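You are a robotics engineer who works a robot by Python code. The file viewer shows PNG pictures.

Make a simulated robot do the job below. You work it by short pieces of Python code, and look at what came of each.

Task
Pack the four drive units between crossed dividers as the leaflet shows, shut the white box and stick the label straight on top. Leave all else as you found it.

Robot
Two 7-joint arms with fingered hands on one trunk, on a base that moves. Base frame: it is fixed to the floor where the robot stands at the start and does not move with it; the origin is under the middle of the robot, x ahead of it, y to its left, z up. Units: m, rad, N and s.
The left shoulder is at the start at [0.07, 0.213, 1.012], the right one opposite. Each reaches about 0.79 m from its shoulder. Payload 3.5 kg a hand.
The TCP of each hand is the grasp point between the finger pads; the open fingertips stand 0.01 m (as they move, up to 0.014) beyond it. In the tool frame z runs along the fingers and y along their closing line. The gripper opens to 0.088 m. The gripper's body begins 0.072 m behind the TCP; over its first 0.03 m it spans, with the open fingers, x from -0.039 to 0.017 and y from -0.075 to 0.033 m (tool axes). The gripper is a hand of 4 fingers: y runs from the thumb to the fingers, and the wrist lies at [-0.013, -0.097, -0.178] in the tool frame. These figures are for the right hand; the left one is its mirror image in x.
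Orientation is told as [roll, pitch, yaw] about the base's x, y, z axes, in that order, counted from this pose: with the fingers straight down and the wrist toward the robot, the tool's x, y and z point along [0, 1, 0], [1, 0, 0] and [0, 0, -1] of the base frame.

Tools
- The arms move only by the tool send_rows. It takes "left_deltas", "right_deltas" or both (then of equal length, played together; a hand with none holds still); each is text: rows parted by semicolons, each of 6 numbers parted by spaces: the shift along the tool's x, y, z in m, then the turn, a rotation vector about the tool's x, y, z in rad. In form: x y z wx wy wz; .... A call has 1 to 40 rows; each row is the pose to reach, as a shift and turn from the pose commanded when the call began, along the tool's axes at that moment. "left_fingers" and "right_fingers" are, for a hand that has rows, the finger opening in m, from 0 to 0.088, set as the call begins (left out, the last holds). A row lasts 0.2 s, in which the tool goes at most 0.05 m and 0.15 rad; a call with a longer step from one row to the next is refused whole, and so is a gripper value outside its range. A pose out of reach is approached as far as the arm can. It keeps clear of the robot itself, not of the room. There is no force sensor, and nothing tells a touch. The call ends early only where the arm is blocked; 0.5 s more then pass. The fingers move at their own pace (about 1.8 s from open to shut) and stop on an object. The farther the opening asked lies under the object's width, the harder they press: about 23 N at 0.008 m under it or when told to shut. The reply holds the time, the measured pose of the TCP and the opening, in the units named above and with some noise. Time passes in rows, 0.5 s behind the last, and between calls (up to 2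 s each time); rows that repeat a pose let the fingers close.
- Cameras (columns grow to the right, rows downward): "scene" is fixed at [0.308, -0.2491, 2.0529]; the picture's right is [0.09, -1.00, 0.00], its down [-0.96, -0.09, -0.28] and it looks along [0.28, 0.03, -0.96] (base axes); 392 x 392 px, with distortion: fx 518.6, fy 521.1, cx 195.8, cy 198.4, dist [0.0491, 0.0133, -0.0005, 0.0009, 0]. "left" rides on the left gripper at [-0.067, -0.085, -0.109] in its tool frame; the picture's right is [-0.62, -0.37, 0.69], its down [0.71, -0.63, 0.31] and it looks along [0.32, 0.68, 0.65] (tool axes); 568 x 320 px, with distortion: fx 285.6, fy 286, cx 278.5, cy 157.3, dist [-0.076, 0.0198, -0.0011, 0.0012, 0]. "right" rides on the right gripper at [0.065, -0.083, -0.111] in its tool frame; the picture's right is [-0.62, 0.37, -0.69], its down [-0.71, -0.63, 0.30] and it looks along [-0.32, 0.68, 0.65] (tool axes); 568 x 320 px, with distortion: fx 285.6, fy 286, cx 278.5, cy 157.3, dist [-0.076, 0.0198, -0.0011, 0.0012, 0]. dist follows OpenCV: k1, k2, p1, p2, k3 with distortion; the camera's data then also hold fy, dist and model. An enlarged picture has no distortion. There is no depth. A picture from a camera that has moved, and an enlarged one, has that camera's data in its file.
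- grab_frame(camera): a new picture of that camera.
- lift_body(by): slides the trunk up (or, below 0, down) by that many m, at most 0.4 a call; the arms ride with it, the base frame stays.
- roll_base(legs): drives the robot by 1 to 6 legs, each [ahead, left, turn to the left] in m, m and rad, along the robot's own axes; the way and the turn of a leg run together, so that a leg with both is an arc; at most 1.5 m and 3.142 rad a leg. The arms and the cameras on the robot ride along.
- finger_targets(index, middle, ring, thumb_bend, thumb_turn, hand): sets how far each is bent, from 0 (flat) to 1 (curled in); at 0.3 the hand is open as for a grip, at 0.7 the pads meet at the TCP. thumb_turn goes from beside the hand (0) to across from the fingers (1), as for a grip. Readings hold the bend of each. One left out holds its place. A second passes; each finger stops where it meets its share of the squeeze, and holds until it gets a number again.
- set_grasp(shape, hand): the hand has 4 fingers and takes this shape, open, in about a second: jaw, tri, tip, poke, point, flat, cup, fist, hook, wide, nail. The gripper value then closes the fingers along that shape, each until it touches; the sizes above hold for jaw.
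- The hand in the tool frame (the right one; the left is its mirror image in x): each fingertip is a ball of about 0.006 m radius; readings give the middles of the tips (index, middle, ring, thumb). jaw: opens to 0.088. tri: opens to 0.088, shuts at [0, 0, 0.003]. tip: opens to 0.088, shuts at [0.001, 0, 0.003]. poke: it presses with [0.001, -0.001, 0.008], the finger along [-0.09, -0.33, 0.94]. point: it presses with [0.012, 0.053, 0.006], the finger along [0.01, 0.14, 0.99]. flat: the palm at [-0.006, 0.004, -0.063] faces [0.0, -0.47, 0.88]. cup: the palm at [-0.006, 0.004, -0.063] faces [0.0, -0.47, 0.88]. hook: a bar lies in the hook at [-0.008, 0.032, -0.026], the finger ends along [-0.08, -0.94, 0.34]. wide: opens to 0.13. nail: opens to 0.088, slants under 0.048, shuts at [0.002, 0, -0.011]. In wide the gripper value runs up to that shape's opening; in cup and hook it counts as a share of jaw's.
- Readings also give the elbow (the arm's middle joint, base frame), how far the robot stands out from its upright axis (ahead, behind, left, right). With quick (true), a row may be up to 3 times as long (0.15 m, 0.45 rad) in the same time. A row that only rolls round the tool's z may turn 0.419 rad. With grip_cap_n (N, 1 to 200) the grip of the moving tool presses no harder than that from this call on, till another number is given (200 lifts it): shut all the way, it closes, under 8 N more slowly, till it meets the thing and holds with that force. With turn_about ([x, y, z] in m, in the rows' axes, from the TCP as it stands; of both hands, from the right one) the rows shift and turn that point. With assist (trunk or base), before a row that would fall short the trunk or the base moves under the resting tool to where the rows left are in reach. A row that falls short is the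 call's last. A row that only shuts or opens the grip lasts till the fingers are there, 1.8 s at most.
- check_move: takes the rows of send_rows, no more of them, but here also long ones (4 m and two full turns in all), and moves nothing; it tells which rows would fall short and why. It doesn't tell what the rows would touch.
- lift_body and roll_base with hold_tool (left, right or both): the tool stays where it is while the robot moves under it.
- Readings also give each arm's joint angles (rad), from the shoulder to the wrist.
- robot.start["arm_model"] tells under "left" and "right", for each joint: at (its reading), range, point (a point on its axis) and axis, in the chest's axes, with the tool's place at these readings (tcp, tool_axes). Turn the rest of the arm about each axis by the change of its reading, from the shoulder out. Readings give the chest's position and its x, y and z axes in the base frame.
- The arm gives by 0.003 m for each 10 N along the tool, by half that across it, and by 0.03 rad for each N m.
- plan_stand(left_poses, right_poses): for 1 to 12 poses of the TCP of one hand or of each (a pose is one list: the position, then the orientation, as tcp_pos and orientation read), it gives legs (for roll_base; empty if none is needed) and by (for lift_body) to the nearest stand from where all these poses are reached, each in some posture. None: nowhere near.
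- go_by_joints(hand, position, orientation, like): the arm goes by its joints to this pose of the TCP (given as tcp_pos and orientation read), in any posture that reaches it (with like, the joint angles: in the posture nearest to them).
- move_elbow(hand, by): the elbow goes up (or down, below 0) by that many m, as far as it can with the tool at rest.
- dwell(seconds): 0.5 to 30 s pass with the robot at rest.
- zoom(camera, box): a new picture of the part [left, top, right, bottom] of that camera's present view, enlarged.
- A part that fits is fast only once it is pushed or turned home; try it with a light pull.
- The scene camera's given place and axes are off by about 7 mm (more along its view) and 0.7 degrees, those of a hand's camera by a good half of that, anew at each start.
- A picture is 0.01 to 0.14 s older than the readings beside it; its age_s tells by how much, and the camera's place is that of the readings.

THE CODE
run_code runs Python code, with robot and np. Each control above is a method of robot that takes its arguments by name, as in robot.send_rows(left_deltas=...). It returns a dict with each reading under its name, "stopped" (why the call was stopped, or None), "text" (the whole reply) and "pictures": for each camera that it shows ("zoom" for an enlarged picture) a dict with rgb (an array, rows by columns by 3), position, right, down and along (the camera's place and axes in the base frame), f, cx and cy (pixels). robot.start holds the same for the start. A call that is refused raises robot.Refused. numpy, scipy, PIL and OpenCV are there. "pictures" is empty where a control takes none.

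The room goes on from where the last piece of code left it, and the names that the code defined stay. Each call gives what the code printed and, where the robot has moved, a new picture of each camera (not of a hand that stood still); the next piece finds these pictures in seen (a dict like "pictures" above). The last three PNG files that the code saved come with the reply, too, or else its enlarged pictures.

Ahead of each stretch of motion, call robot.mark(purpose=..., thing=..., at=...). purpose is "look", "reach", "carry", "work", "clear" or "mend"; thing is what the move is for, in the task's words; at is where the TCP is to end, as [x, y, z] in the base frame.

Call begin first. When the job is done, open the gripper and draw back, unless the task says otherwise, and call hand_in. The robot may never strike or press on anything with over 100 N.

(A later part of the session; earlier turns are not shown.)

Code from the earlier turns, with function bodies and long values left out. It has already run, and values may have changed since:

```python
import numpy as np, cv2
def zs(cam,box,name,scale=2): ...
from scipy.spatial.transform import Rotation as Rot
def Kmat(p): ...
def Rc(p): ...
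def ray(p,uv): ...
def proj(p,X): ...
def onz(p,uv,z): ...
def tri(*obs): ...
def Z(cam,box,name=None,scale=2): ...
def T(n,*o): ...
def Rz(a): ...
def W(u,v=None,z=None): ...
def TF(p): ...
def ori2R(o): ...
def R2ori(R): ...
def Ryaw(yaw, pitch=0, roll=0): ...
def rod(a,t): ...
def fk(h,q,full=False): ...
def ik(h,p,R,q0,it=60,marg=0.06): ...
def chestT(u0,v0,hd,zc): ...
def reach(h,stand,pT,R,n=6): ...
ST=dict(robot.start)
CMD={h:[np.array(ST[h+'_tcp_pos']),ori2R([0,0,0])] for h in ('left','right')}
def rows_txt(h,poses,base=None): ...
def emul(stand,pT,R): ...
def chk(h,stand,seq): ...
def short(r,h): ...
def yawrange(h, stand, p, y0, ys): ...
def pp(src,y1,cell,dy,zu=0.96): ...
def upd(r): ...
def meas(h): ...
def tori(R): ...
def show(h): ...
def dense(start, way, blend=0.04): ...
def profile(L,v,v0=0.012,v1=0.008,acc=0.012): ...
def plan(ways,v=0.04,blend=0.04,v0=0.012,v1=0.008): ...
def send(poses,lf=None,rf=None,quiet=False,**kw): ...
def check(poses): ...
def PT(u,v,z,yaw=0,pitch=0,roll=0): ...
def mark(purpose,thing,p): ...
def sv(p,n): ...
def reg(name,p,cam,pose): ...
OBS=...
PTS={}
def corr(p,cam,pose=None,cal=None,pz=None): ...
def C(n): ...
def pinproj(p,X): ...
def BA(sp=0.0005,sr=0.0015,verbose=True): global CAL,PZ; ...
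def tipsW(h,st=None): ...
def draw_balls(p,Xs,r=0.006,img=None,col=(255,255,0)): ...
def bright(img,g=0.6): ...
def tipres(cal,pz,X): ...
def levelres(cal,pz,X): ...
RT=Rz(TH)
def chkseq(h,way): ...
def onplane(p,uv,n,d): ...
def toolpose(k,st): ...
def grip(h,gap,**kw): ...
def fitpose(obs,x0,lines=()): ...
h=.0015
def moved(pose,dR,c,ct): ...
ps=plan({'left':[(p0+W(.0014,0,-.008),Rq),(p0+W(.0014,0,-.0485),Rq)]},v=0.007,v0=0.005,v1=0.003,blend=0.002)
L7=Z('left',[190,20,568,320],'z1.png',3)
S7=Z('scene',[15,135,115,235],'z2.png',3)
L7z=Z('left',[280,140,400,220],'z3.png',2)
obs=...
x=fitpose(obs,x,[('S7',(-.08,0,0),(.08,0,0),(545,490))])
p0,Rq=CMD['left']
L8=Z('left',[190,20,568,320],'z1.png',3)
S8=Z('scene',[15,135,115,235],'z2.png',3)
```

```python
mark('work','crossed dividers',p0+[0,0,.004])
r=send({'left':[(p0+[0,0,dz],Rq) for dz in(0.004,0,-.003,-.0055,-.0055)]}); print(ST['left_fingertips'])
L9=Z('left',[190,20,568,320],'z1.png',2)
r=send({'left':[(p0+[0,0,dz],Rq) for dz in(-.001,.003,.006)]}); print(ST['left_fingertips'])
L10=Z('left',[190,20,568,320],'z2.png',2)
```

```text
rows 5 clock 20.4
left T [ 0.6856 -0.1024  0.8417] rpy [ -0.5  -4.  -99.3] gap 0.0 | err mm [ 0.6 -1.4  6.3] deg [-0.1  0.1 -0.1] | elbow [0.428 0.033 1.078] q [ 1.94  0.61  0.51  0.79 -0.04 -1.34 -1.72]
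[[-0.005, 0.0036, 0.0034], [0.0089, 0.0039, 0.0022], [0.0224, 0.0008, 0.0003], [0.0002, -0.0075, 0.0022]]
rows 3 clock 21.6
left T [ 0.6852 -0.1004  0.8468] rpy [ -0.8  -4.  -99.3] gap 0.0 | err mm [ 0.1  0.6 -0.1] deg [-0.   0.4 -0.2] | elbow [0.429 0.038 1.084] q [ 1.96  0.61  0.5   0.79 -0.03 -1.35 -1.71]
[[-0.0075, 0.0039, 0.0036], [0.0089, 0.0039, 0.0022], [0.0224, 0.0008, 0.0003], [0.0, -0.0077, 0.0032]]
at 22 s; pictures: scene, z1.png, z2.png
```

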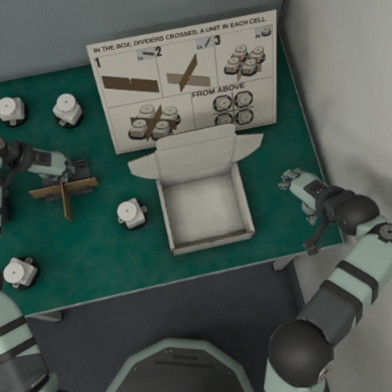

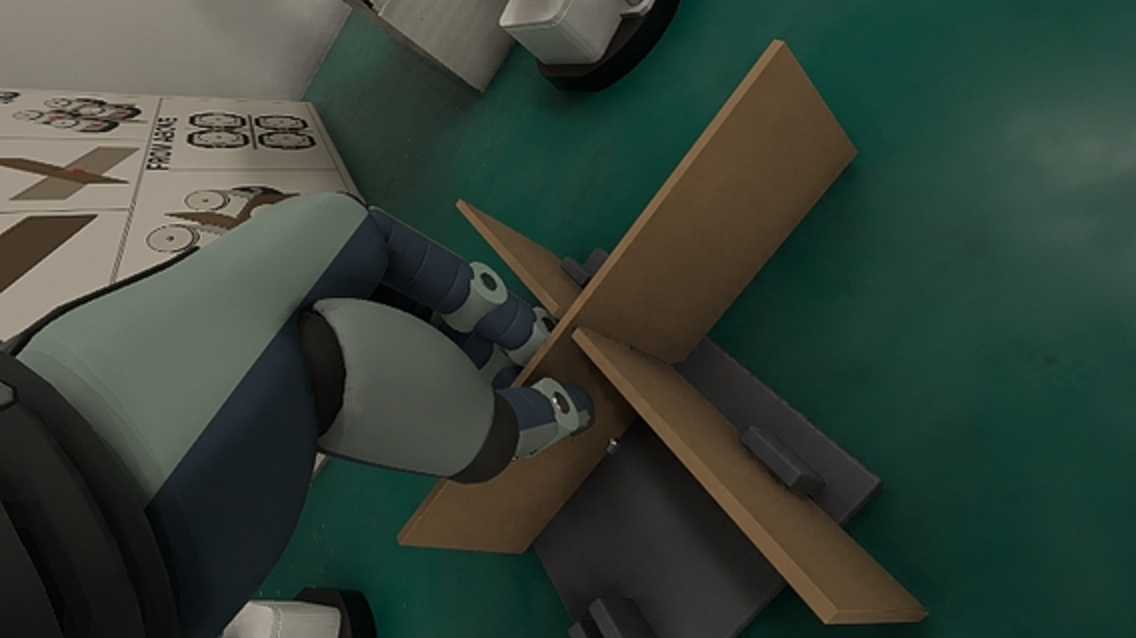

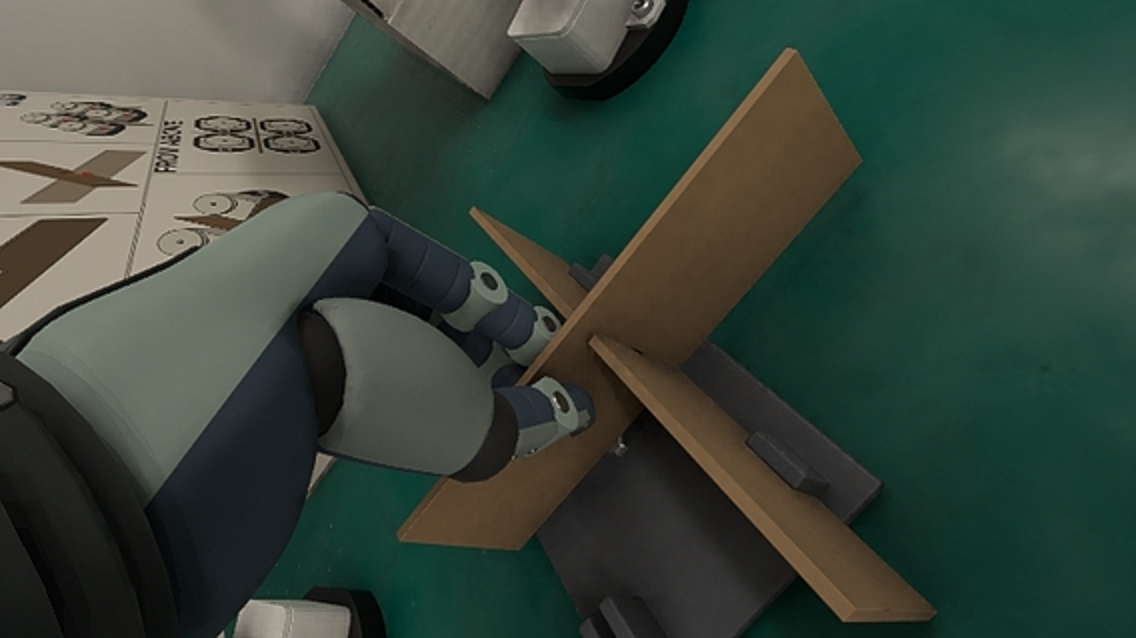

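```python
def chkz(h,way,dz):
    return chkseq(h,[(p-[0,0,dz],R) for p,R in way])
seq=[PT(.685,-.1,.89,-99),PT(.667,-.08,.89,0),PT(.667,-.08,.843,0),PT(.667,-.08,.94,0),PT(.536,-.25,.94,0),PT(.536,-.4,.94,0),PT(.536,-.4,.843,0),PT(.536,-.4,.94,0)]
seqA=[PT(.566,-.238,.93,-35),PT(.566,-.238,.858,-35),PT(.566,-.238,.96,-35),PT(.575,-.46,.96,-47),PT(.575,-.46,.862,-47),PT(.575,-.46,.96,-47)]
seqD=[PT(.475,.03,.93,-30),PT(.475,.03,.858,-30),PT(.475,.03,.96,-30),PT(.49,-.46,.96,-78),PT(.49,-.46,.862,-78)]
for dz in (0,0.08,0.14,0.2):
    print(dz,chkz('left',seq,dz)[:110],'|',chkz('left',[seq[0],seq[-1]]+seqA+seqD,dz)[:110])
```

```text
0 ok | row 9, 10, 11, 12 (row 9: joint 1, 5 at its end (1 is at the shoulder); short by 0.051 m and 0.035 rad; anothe
0.08 ok | ok
0.14 ok | ok
0.2 ok | ok
at 22 s; pictures: scene
```

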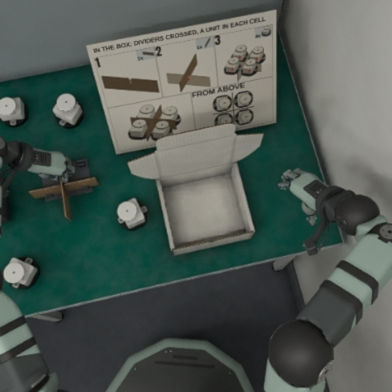

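```python
mark('carry','slot-down divider',p0)
r=send({'left':[(p0+[0,0,dz],Rq) for dz in(.002,-.0005)]})
mark('clear','slot-down divider',p0+[0,0,.09])
grip('left',0.02)
r=upd(robot.lift_body(by=0.09))
for hh in CMD: CMD[hh][0]=CMD[hh][0]+[0,0,0.09]; show(hh)
mark('reach','crossed dividers',W(.667,-.079,.843))
r=upd(robot.set_grasp(shape='tri',hand='left')); print(r['text'])
S11=Z('scene',[15,135,115,235],'z2.png',3); reg('S11',S11,'scene',None)
```

```text
rows 2 clock 22.3
left T [ 0.6848 -0.1006  0.8412] rpy [ -0.6  -3.8 -99.3] gap 0.0 | err mm [-0.3  0.4  0.8] deg [ 0.   0.1 -0.1] | elbow [0.426 0.039 1.079] q [ 1.95  0.62  0.5   0.8  -0.04 -1.34 -1.72]
clock 23.7 None
left T [ 0.6841 -0.1004  0.84  ] rpy [ -0.7  -3.9 -99.3] gap 0.0201 | err mm [-0.9  0.6 -0.4] deg [ 0.   0.3 -0.1] | elbow [0.426 0.039 1.079] q [ 1.95  0.62  0.5   0.8  -0.04 -1.34 -1.72]
[[-0.0052, 0.0159, 0.0043], [0.0091, 0.0154, 0.0025], [0.0232, 0.0158, -0.0006], [0.0001, -0.017, 0.0023]] [0.6, 0.62, 0.61, 0.6, 1.0]
left T [ 0.6862 -0.1001  0.9289] rpy [ -0.7  -3.9 -99.3] gap 0.0213 | err mm [ 1.2  0.9 -1.5] deg [ 0.   0.3 -0.1] | elbow [0.427 0.036 1.169] q [ 1.95  0.61  0.53  0.8   0.06 -1.34 -1.79]
right T [ 0.458  -0.5952  1.1085] rpy [ 0.   0.2 20.8] gap 0.0873 | err mm [ 2.7  0.4 -2.5] deg [-0.1  0.2 -0.1] | elbow [ 0.177 -0.476  1.351] q [ 2.66 -0.13 -0.71  1.53 -1.23 -0.46 -0.16]
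clock: 26.3
left_tcp_pos: [0.6837, 0.1118, 0.9288]
left_orientation: [-0.013, -0.068, -1.424]
left_finger_gap: 0.0819
left_shape: tri
left_bend: [0.32, 0.31, 0.93, 0.33, 0.97]
left_fingertips: [[-0.0067, 0.0474, 0.003], [0.0077, 0.0491, 0.0026], [0.0217, -0.0059, -0.0431], [-0.0005, -0.0498, 0.0018]]
left_joint angles: [1.953, 0.614, 0.529, 0.801, 0.059, -1.339, -1.794]
left_elbow: [0.3955, 0.1675, 1.1675]
right_tcp_pos: [0.6161, -0.4282, 1.1093]
right_orientation: [-0.002, 0.004, 0.672]
right_finger_gap: 0.0873
right_shape: jaw
right_bend: [0.3, 0.3, 0.3, 0.3, 0.97]
right_fingertips: [[0.0053, 0.0482, 0.0015], [-0.0094, 0.0497, 0.0029], [-0.0236, 0.0502, 0.0002], [0.0001, -0.0496, 0.0009]]
right_joint angles: [2.658, -0.133, -0.71, 1.531, -1.227, -0.461, -0.164]
right_elbow: [0.3122, -0.3977, 1.3504]
trunk travel left (down, up): [-0.665, 0.175]
robot x, y, heading: [0.0871, -0.2081, 0.008]
stands out: [0.648, 0.265, 0.485, 0.382]
chest position: [0.091, -0.2054, 1.1002]
chest axes: [[1.0, 0.0046, -0.0036], [-0.0046, 1.0, -0.0007], [0.0036, 0.0007, 1.0]]
at 26 s; pictures: scene, right, left, z2.png
```

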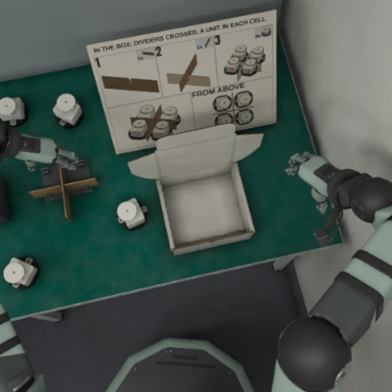

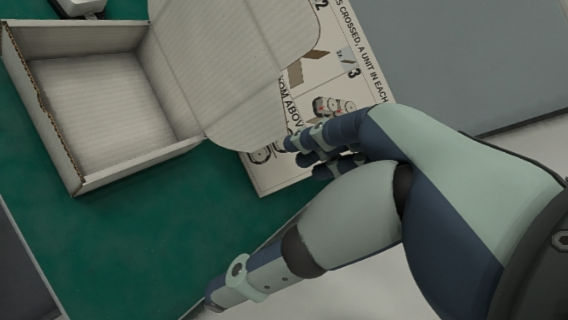

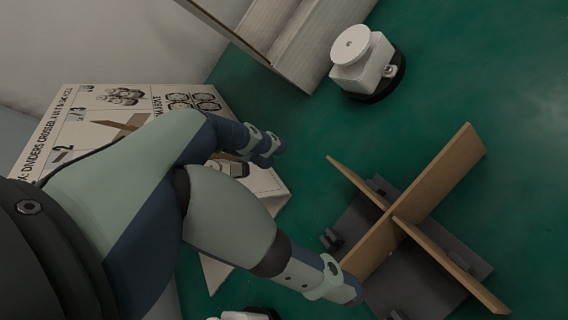

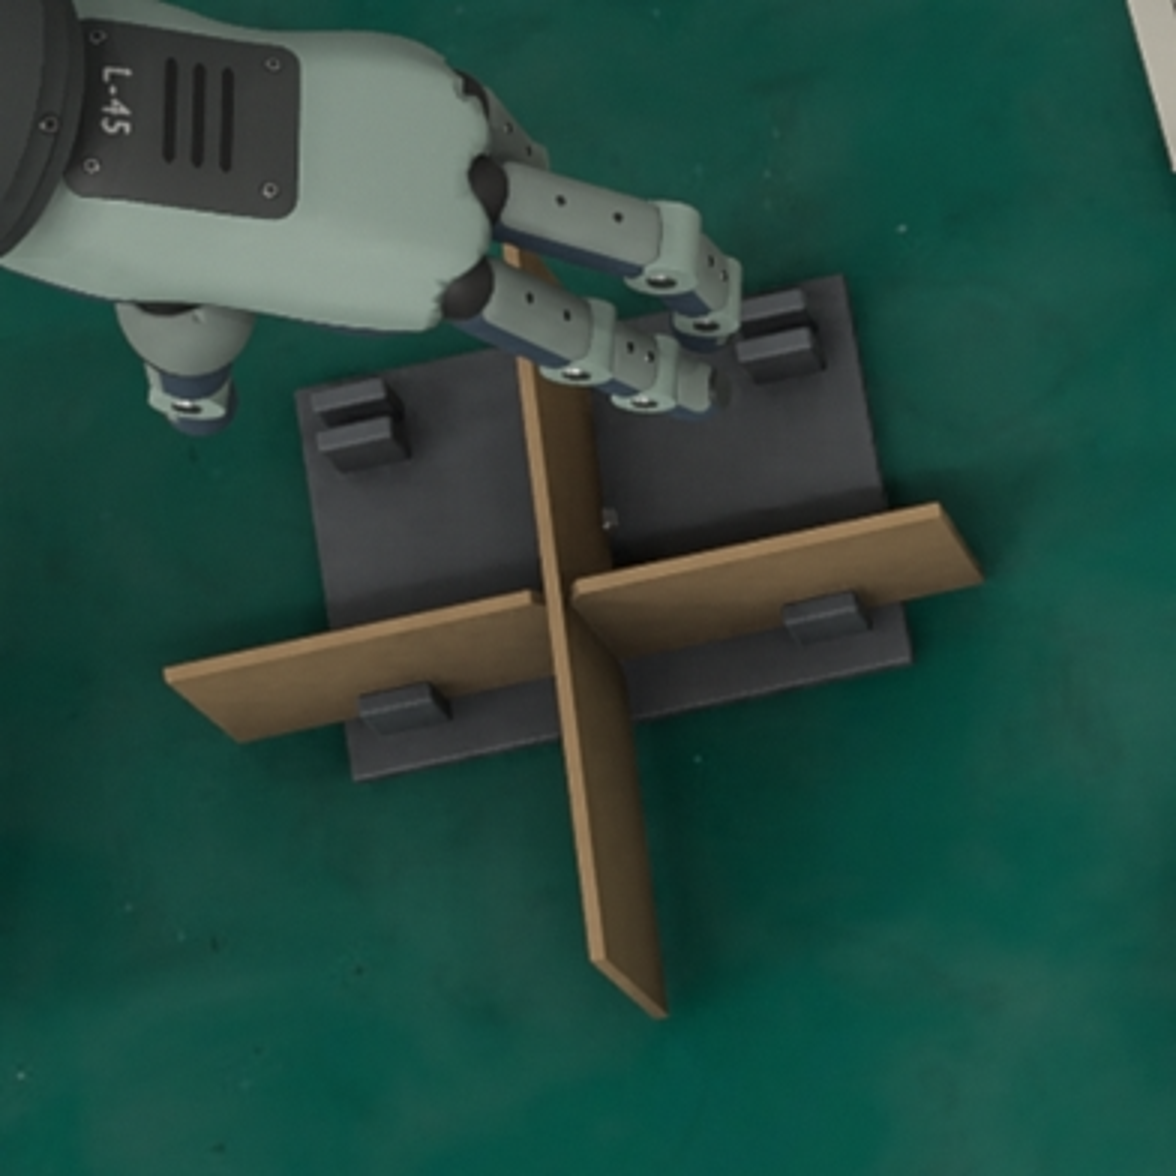

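```python
P_=lambda k,uv,z: TF(onz(C(k),uv,z))
a=P_('S11',(166,674),.851);b=P_('S11',(938,508),.851);c_=P_('S11',(598,961),.851);d=P_('S11',(511,248),.851)
print(a,b,c_,d, 'ref',P_('S1_div',(174,665),.851),P_('S1_div',(947,497),.851))
R3_box=Z('right',[0,0,330,210],None,2); reg('R3_box',R3_box,'right','R3')
L11=Z('left',[280,0,568,320],None,2); reg('L11',L11,'left','L11'); ST11=dict(ST)
m=(a+b)/2
g=PT(m[0]+.0003,m[1]+.021,.8435,0)
ps=plan({'left':[PT(m[0]+.003,m[1]+.021,.885,0),g]},v=0.035,v1=0.005,blend=0.02)
c=check(ps);print(c,TF(g[0]))
if c==['ok']:
    mark('reach','crossed dividers',g[0]); r=send(ps,lf=0.03); print(ST['left_fingertips'])
    L12=Z('left',[190,20,568,320],'z1.png',3); reg('L12',L12,'left','L12'); ST12=dict(ST)
    S12=Z('scene',[15,135,115,235],'z2.png',2); reg('S12',S12,'scene',None)
```

```text
[ 0.6654 -0.0183  0.851 ] [ 0.665  -0.1777  0.851 ] [ 0.5858 -0.0948  0.851 ] [ 0.7413 -0.1009  0.851 ] ref [ 0.6669 -0.0202  0.851 ] [ 0.6669 -0.1799  0.851 ]
['ok'] [ 0.6655 -0.077   0.8435]
rows 19 clock 30.5
left T [ 0.6636 -0.0777  0.844 ] rpy [-0.2  0.2 -0.4] gap 0.0291 | err mm [-1.9 -0.7  0.5] deg [-0.2  0.2 -0.4] | elbow [0.401 0.078 1.202] q [ 2.15  0.76  0.57  1.71  0.69  0.27 -0.41]
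[[-0.0069, 0.0211, 0.0022], [0.007, 0.0216, 0.0024], [0.0212, -0.0062, -0.0458], [-0.0006, -0.0218, 0.0038]]
at 31 s; pictures: scene, left, z1.png, z2.png
```

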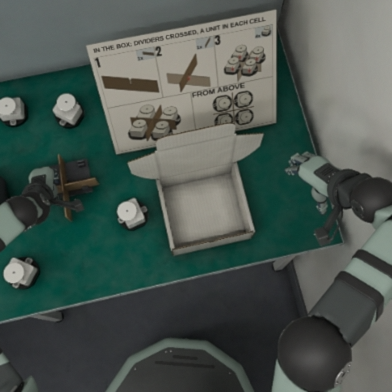

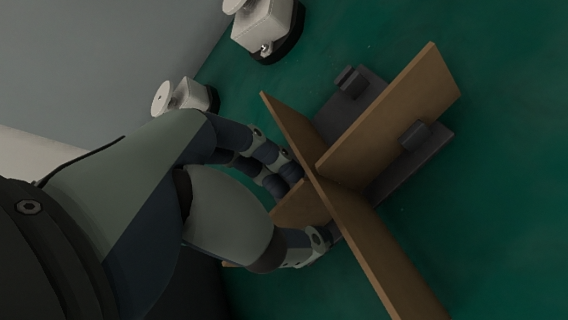

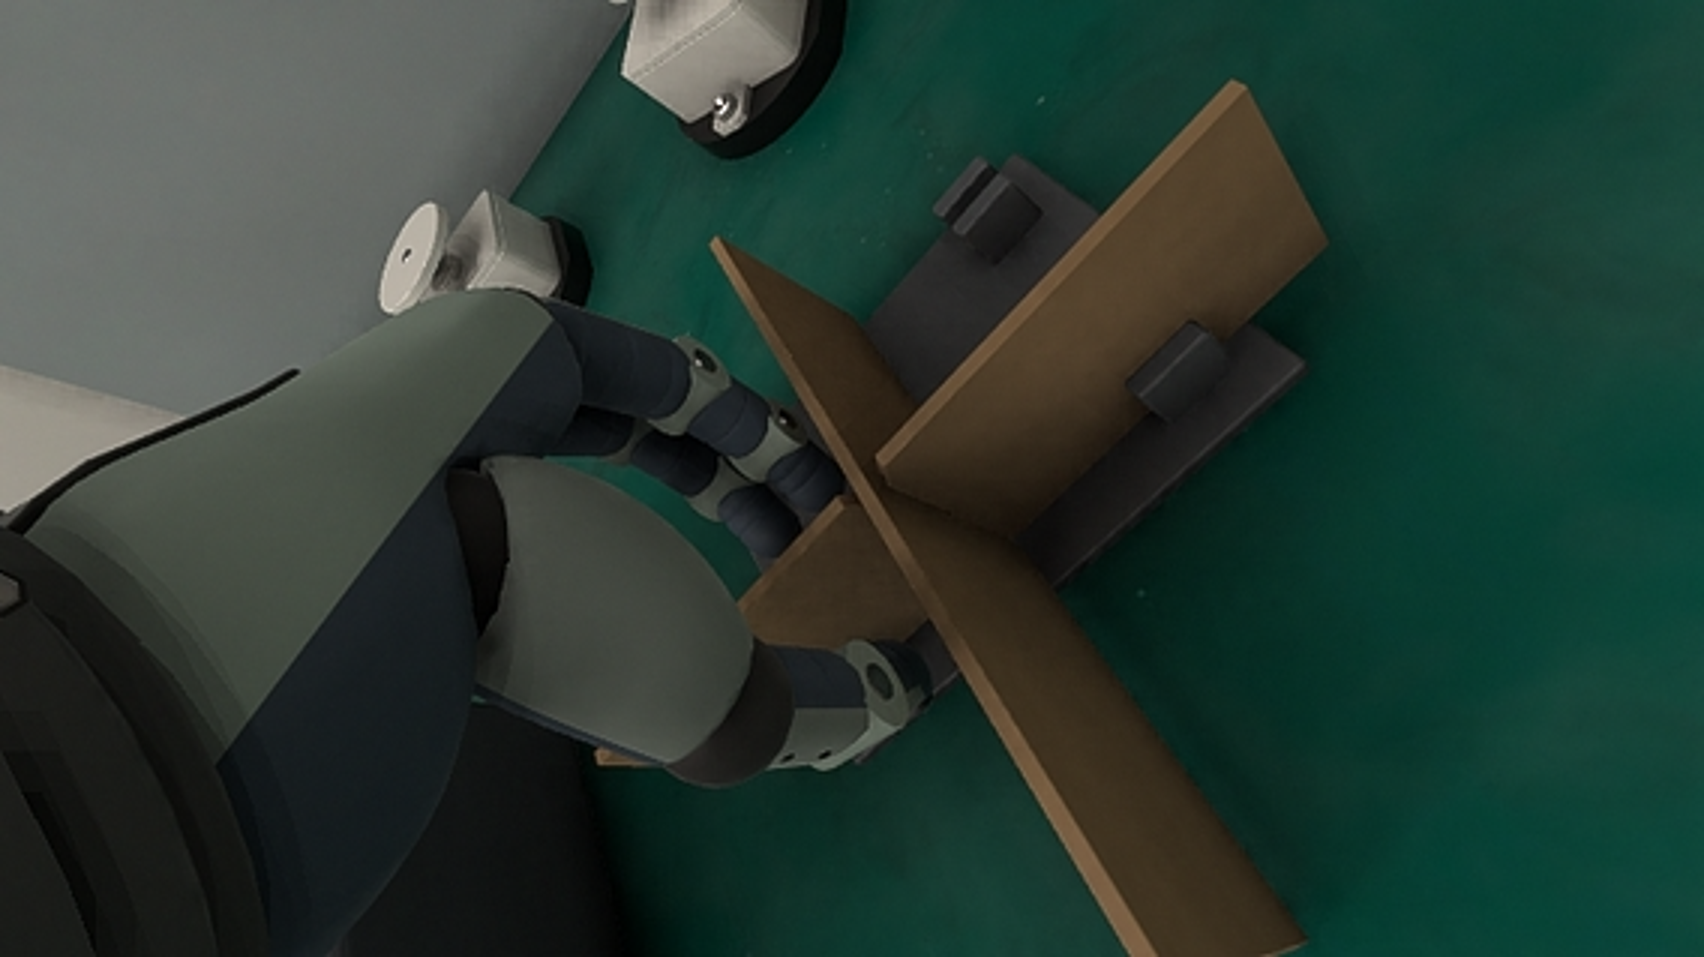

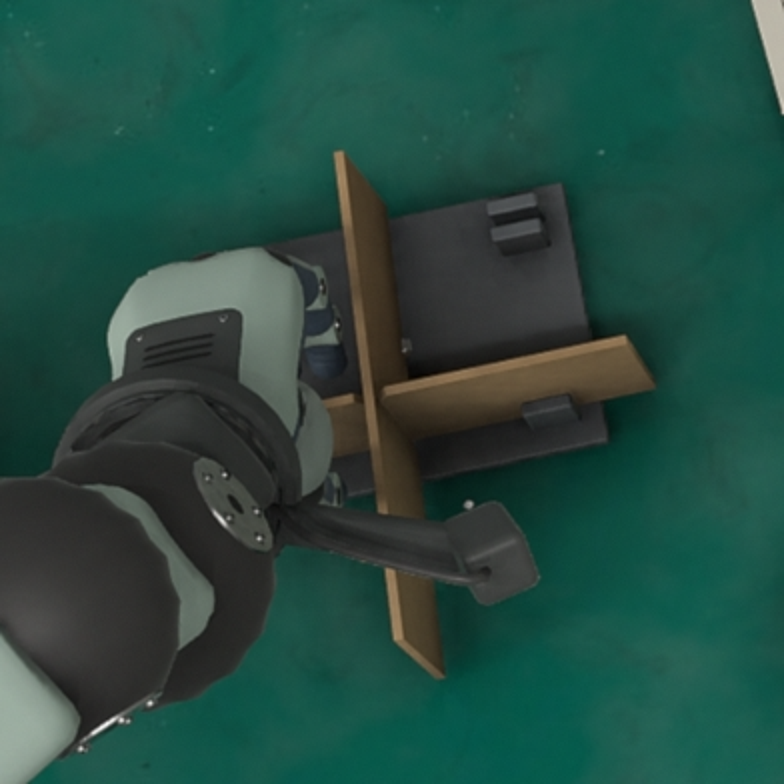

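```python
p0,Rq=CMD['left']
g=(p0+W(.0015,0,0),Rq)
r=send({'left':[g]*5},lf=0.0,grip_cap_n=12); print(ST['left_fingertips'])
if ST['left_finger_gap']>0.002: grip('left',0.0)
c0=TF(g[0])
ps=plan({'left':[PT(c0[0],c0[1],.935,0),PT(.528,-.18,.935,0),PT(.530,-.3985,.935,0)]},v=0.03,v0=0.005,v1=0.006,blend=0.03)
c=check(ps);print(c)
if c==['ok']:
    mark('carry','crossed dividers',W(.535,-.3985,.843))
    r=send({'left':ps['left'][:5]}); print(ST['left_fingertips']); rest=ps['left'][5:]
    L13=Z('left',[190,20,568,320],'z1.png',2)
    S13=Z('scene',[15,135,115,235],'z2.png',2)
```

```text
rows 5 clock 32.0
left T [ 0.665 -0.078  0.844] rpy [-0.2  0.2 -0.4] gap 0.0 | err mm [-2.  -0.9  0.5] deg [-0.2  0.2 -0.4] | elbow [0.401 0.079 1.204] q [ 2.14  0.75  0.57  1.71  0.68  0.26 -0.41]
[[-0.0084, 0.0056, 0.0042], [0.0067, 0.0053, 0.0035], [0.0212, -0.0062, -0.0458], [0.0, -0.0066, 0.003]]
['ok']
rows 5 clock 33.5
left T [ 0.6567 -0.0826  0.9289] rpy [-0.2  0.2 -0.4] gap 0.0 | err mm [-2.   0.5 -1. ] deg [-0.2  0.2 -0.4] | elbow [0.376 0.087 1.243] q [ 2.36  0.76  0.61  1.76  0.86  0.13 -0.39]
[[-0.0063, 0.0051, 0.0037], [0.0074, 0.0046, 0.0029], [0.0209, -0.0035, -0.0552], [-0.0002, -0.0062, 0.0023]]
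at 33 s; pictures: scene, left, z1.png, z2.png
```

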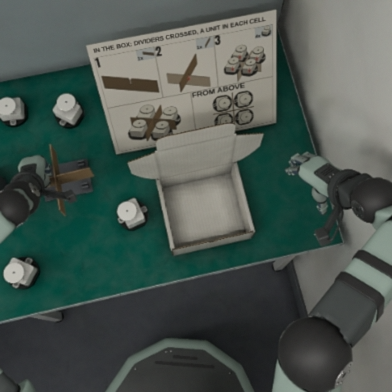

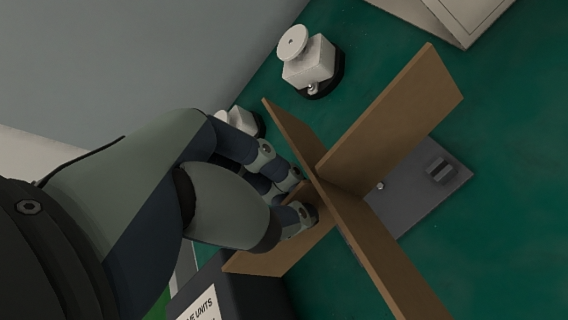

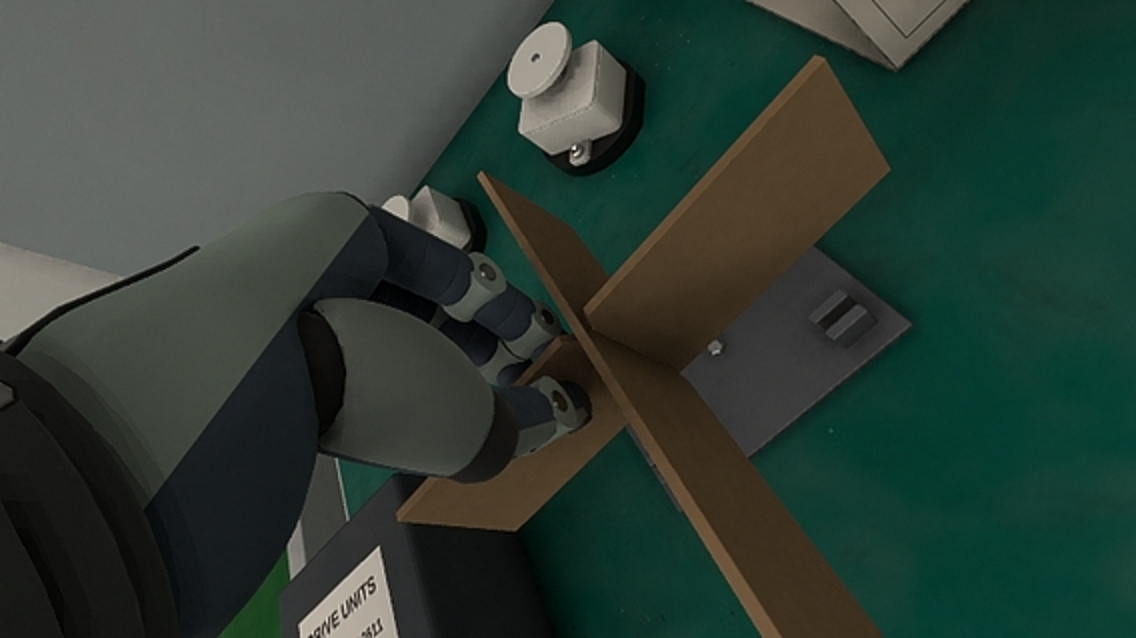

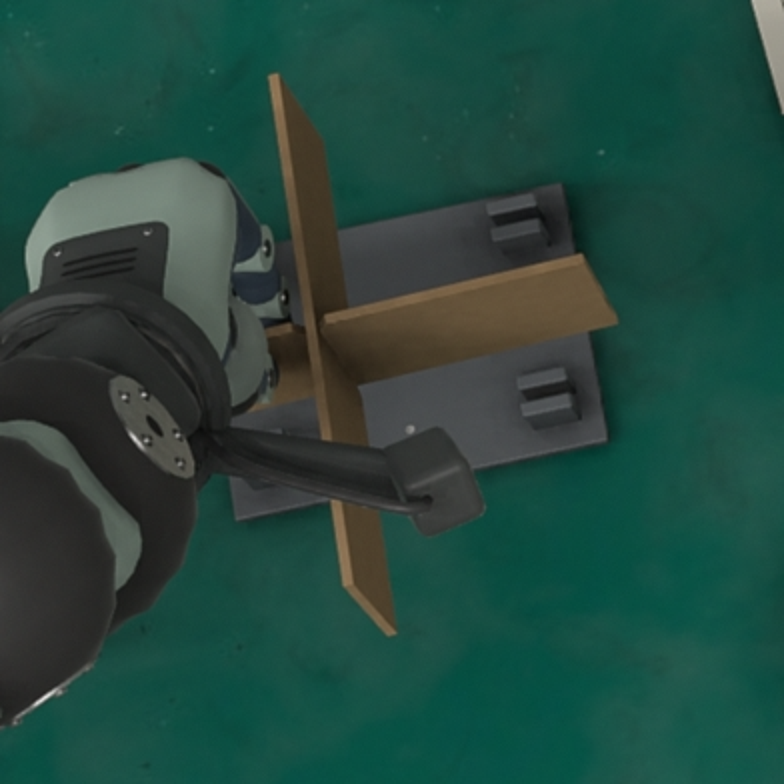

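```python
ps=plan({'left':[PT(.528,-.18,.935,0),PT(.532,-.3985,.935,0)]},v=0.03,v0=0.008,v1=0.005,blend=0.04)
r=send(ps); print(ST['left_fingertips'])
L14=Z('left',[190,0,568,320],'z1.png',3); reg('L14',L14,'left','L14'); ST14=dict(ST)
S14=Z('scene',[140,140,275,275],'z2.png',3); reg('S14',S14,'scene',None)
R14=Z('right',[0,0,330,210],'z3.png',2); reg('R14',R14,'right','R3')
```

```text
rows 16 clock 37.8
left T [ 0.5311 -0.3978  0.935 ] rpy [-0.2  0.2 -0.4] gap 0.0 | err mm [-0.9  0.7 -0. ] deg [-0.2  0.2 -0.4] | elbow [ 0.36  -0.178  1.264] q [ 2.22 -0.15  0.97  1.52  1.14 -0.07  0.34]
[[-0.0063, 0.0051, 0.0037], [0.0082, 0.0049, 0.0042], [0.0209, -0.0035, -0.0552], [-0.0002, -0.0062, 0.0023]]
at 38 s; pictures: scene, left, z1.png, z2.png, z3.png
```

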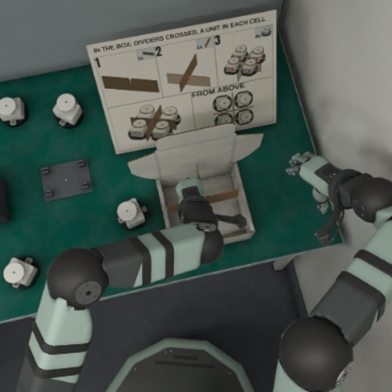

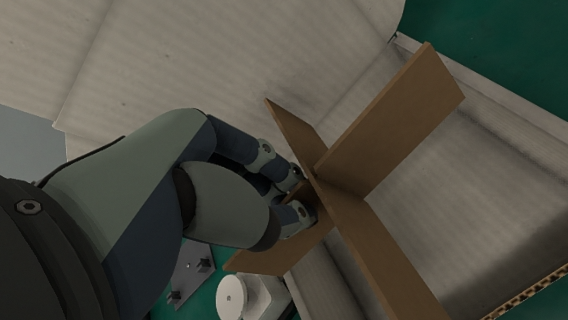

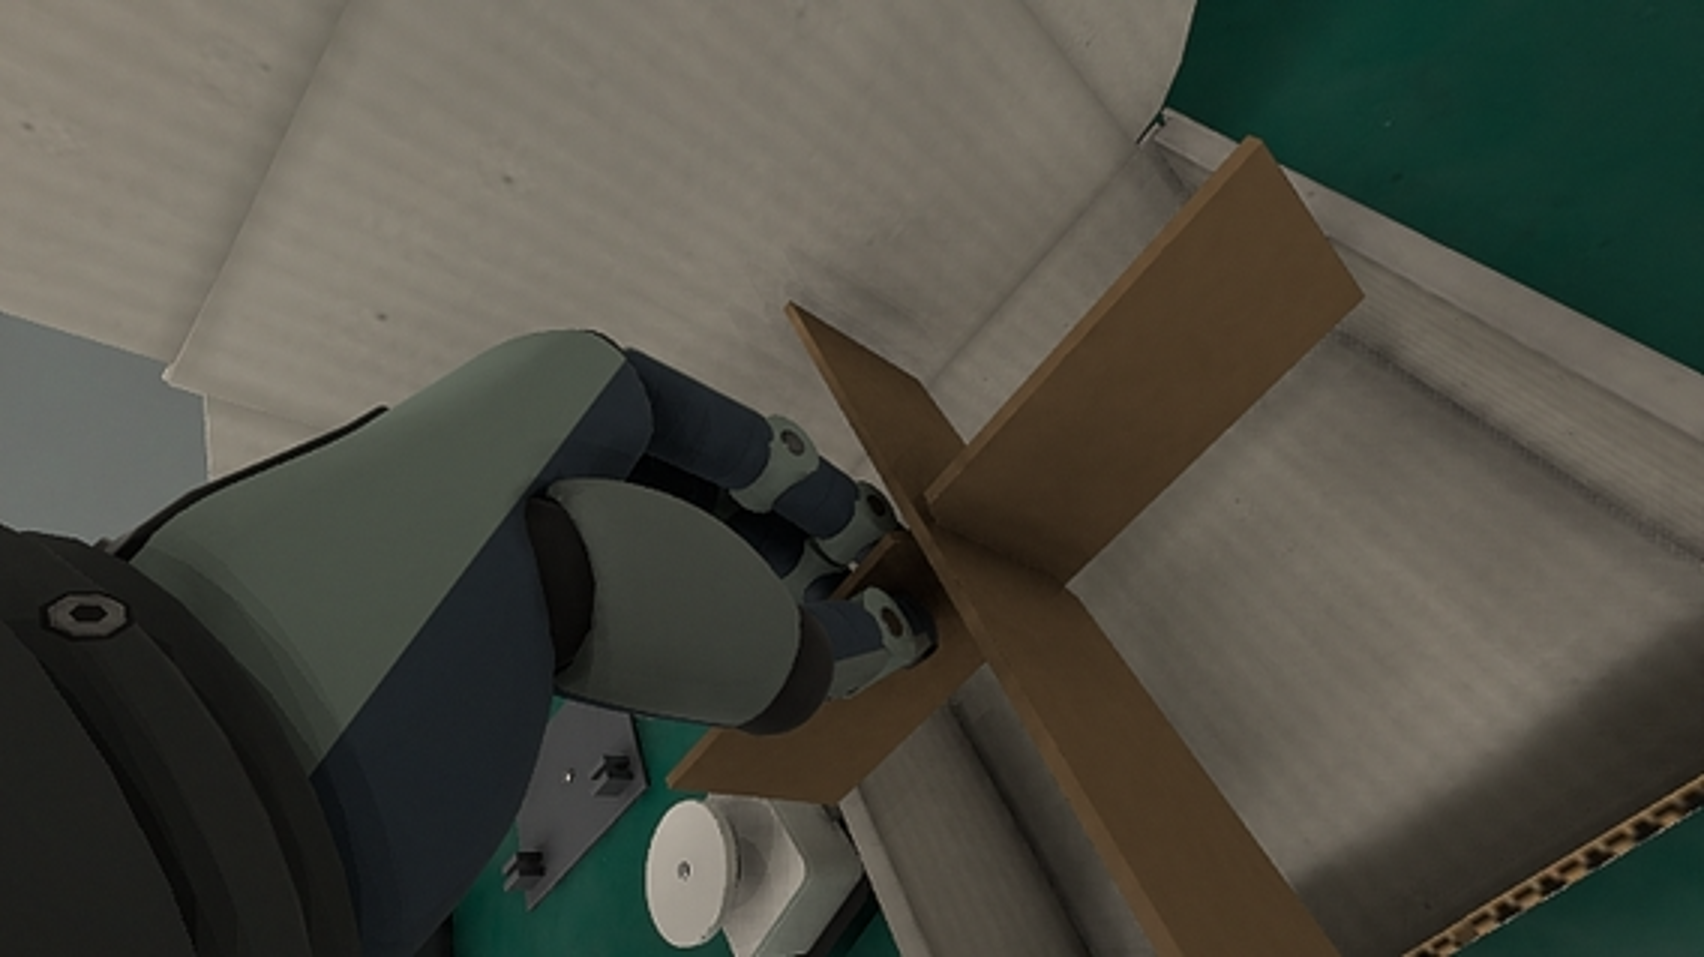

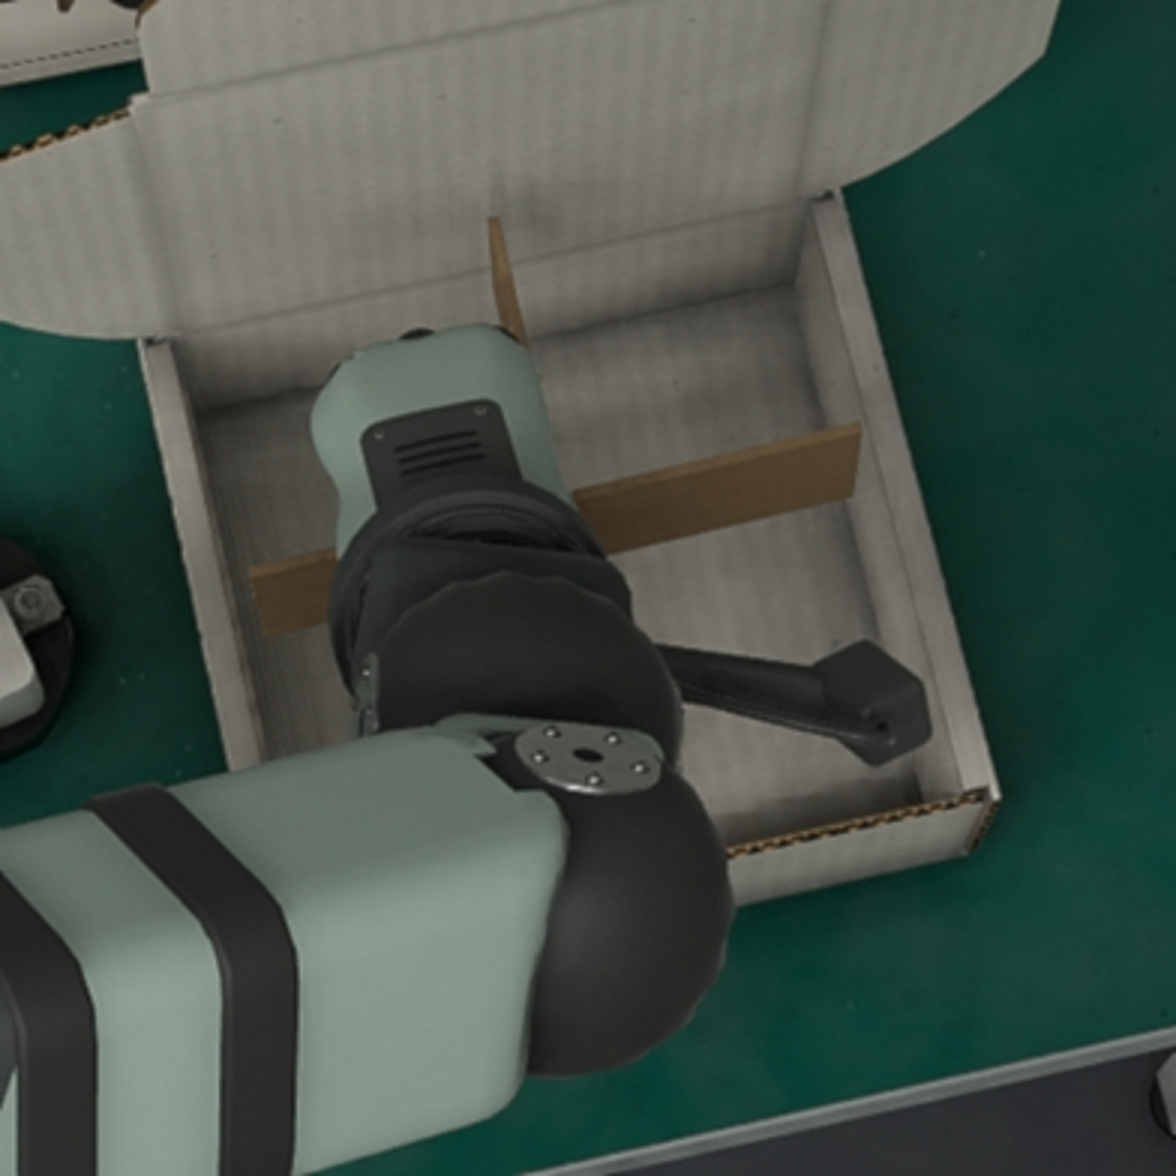

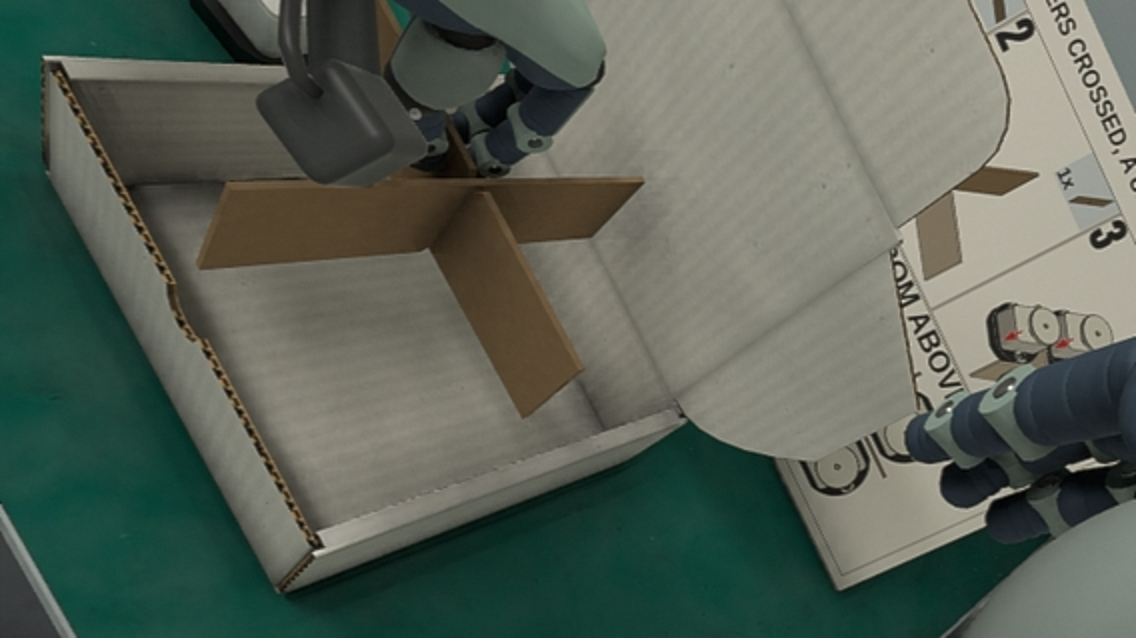

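```python
for n,uv in dict(bBRt=(1168,108),shaftA=(684,870),bolt=(570,775),rkFL=(530,908),lidL=(165,377)).items(): OBS[n]['L14']=uv
for n,uv in dict(bBRt=(686,421),bFRt=(315,552),bFRb=(282,594),bFLt=(44,57),leafInR=(843,576),wRt=(917,413),lidR=(902,241)).items(): OBS[n]['R14']=uv
sd=BA(sp=0.001,sr=0.003)
for n in ['bBRt','bFRt','bFLt','bBLt','bBLi','bBRi','bFRb','shaftA','shaftB','shaftC','sp1']: print(n,TF(PTS[n]),(sd[n]*1e3).round(1))
def TT(**k):
    X,e=tri(*[(C(a),b) for a,b in k.items()]); return TF(X),e
print('d1TR',*TT(S14=(859,426),R14=(582,369),L14=(1252,139)))
print('d1BR',*TT(S14=(852,497),R14=(523,418),L14=(1365,297)))
print('d1TL',*TT(S14=(249,570),L14=(668,783)))
print('d1BL',*TT(S14=(268,637),L14=(834,805)))
print('d2FT',*TT(S14=(493,217),R14=(643,179),L14=(789,304)))
print('d2FB',*TT(R14=(591,237),L14=(919,381)))
obs=[('S14',(.08,0,0),(493,217)),('R14',(.08,0,0),(643,179)),('L14',(.08,0,0),(789,304)),('R14',(.08,-h,-.05),(591,237)),('L14',(.08,-h,-.05),(919,381)),('R14',(-.08,-h,0),(227,183)),('R14',(-.08,-h,-.05),(198,268))]
x2=fitpose(obs,[.53,-.42,.94,0,0,0],[('L14',(-.08,0,0),(.08,0,0),(1150,950)),('L14',(-.08,-h,-.05),(.08,-h,-.05),(1338,955))])
for k,uv in [('S14',(812,203)),('S14',(170,342)),('S14',(965,790)),('R14',(70,78)),('R14',(318,531)),('R14',(675,408))]: print(k,uv,P_(k,uv,.8715))
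```

```text
scene [ 2.8  2.3 10.2] [ 0.07 -0.19  0.74] sd [2.5 2.9 2. ] [0.14 0.12 0.11]
left [-5.7  0.6 -3.8] [-0.37 -0.15 -0.18] sd [0.4 0.4 0.8] [0.13 0.13 0.11]
right [-1.1  1.5  2.4] [-0.3  -0.25 -0.29] sd [0.5 0.5 0.8] [0.15 0.14 0.13]
L0 [-0.3  0.8  0.4] [-0.04 -0.12  0.18]
L1 [0.8 0.2 0.2] [0.03 0.01 0.02]
L14 [-0.3 -1.  -0.3] [ 0.03 -0.07 -0.04]
L2 [ 0.6 -0.4 -0.4] [0.08 0.08 0.01]
L3 [-1.  -0.6 -0.2] [-0.07  0.02 -0.05]
L5 [ 0.4 -0.2  0.3] [-0.06  0.09 -0.17]
L6 [ 0.1  0.7 -0.8] [-0.03 -0.04 -0.04]
R0 [ 0.1 -0.   0.2] [-0.16  0.07  0.02]
R1 [0.2 0.6 0.4] [ 0.01 -0.05 -0.12]
R2 [-1.3 -0.4 -0.3] [ 0.05 -0.04  0.06]
R3 [ 0.2  0.1 -0.8] [-0.02 -0.07 -0.05]
rms 0.8017768728556305 []
bBRt [ 0.6216 -0.518   0.872 ] [1.1 0.7 1.1]
bFRt [ 0.4458 -0.5168  0.8722] [0.9 0.7 1.1]
bFLt [ 0.4464 -0.3205  0.8717] [0.7 0.6 1.1]
bBLt [ 0.6227 -0.321   0.8721] [0.9 0.6 1. ]
bBLi [ 0.6204 -0.3326  0.804 ] [1.1 0.7 1.7]
bBRi [ 0.621  -0.509   0.8009] [1.3 0.8 1.7]
bFRb [ 0.4471 -0.5166  0.7991] [1.1 0.7 1.6]
shaftA [ 0.5648 -0.2383  0.8596] [0.6 0.5 0.9]
shaftB [ 0.8756 -0.1426  0.8596] [0.9 0.8 1. ]
shaftC [0.8979 0.0036 0.8595] [1.  1.  1.1]
sp1 [ 0.6413 -0.1114  0.7975] [0.7 0.6 1. ]
d1TR [ 0.5331 -0.4957  0.9444] [0.0002, 0.0003, 0.0004]
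d1BR [ 0.5285 -0.4964  0.8955] [0.0002, 0.0004, 0.0006]
d1TL [ 0.5313 -0.3364  0.9423] [0.0005, 0.0005]
d1BL [ 0.5263 -0.3377  0.8945] [0.0002, 0.0002]
d2FT [ 0.6114 -0.4182  0.9381] [0.0002, 0.0008, 0.0007]
d2FB [ 0.6071 -0.4201  0.8897] [0.0004, 0.0004]
res [-0.1  1.5  0.9  0.2 -5.2  0.9 -0.1  2.4  0.8 -1.3  2.9  2.5 -1.8  1.2  0.1  1.5]
pos [ 0.5311 -0.4166  0.9451] rot deg [-1.35  4.26 -1.01]
S14 (812, 203) [ 0.6194 -0.5098  0.8715]
S14 (170, 342) [ 0.62   -0.3294  0.8715]
S14 (965, 790) [ 0.45   -0.5089  0.8715]
R14 (70, 78) [ 0.4502 -0.3286  0.8715]
R14 (318, 531) [ 0.4502 -0.5087  0.8715]
R14 (675, 408) [ 0.6194 -0.5095  0.8715]
at 38 s; pictures: none, as the robot has not moved
```

```python
dR=RT@Rot.from_rotvec(np.radians([1.0,-4.0,0.0])).as_matrix()@RT.T
c=W(.5316,-.4164,.944)
a=moved(CMD['left'],dR,c,W(.5355,-.4192,.926)); b=moved(CMD['left'],dR,c,W(.536,-.4192,.849))
ps=plan({'left':[a,b]},v=0.016,v0=0.008,v1=0.003,blend=0.006)
cc=check(ps);print(cc,TF(b[0]))
if cc==['ok']:
    mark('carry','crossed dividers',b[0]); r=send(ps); print(ST['left_fingertips'])
    L15=Z('left',[190,0,568,320],'z1.png',2); reg('L15',L15,'left','L15'); ST15=dict(ST)
    S15=Z('scene',[140,140,275,275],'z2.png',3); reg('S15',S15,'scene',None)
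    R15=Z('right',[0,0,330,210],'z3.png',2); reg('R15',R15,'right','R3')
```

```text
['ok'] [ 0.537  -0.4011  0.8404]
rows 7 clock 39.7
left T [ 0.5339 -0.4001  0.8414] rpy [ 0.9 -4.  -0.4] gap 0.0 | err mm [-3.1  1.   1. ] deg [-0.1  0.  -0.4] | elbow [ 0.37  -0.215  1.206] q [ 2.02 -0.26  0.83  1.49  1.09  0.14  0.46]
[[-0.0064, 0.0036, 0.003], [0.0077, 0.0047, 0.0028], [0.0209, -0.0035, -0.0552], [-0.0002, -0.0062, 0.0023]]
at 40 s; pictures: scene, left, z1.png, z2.png, z3.png
```

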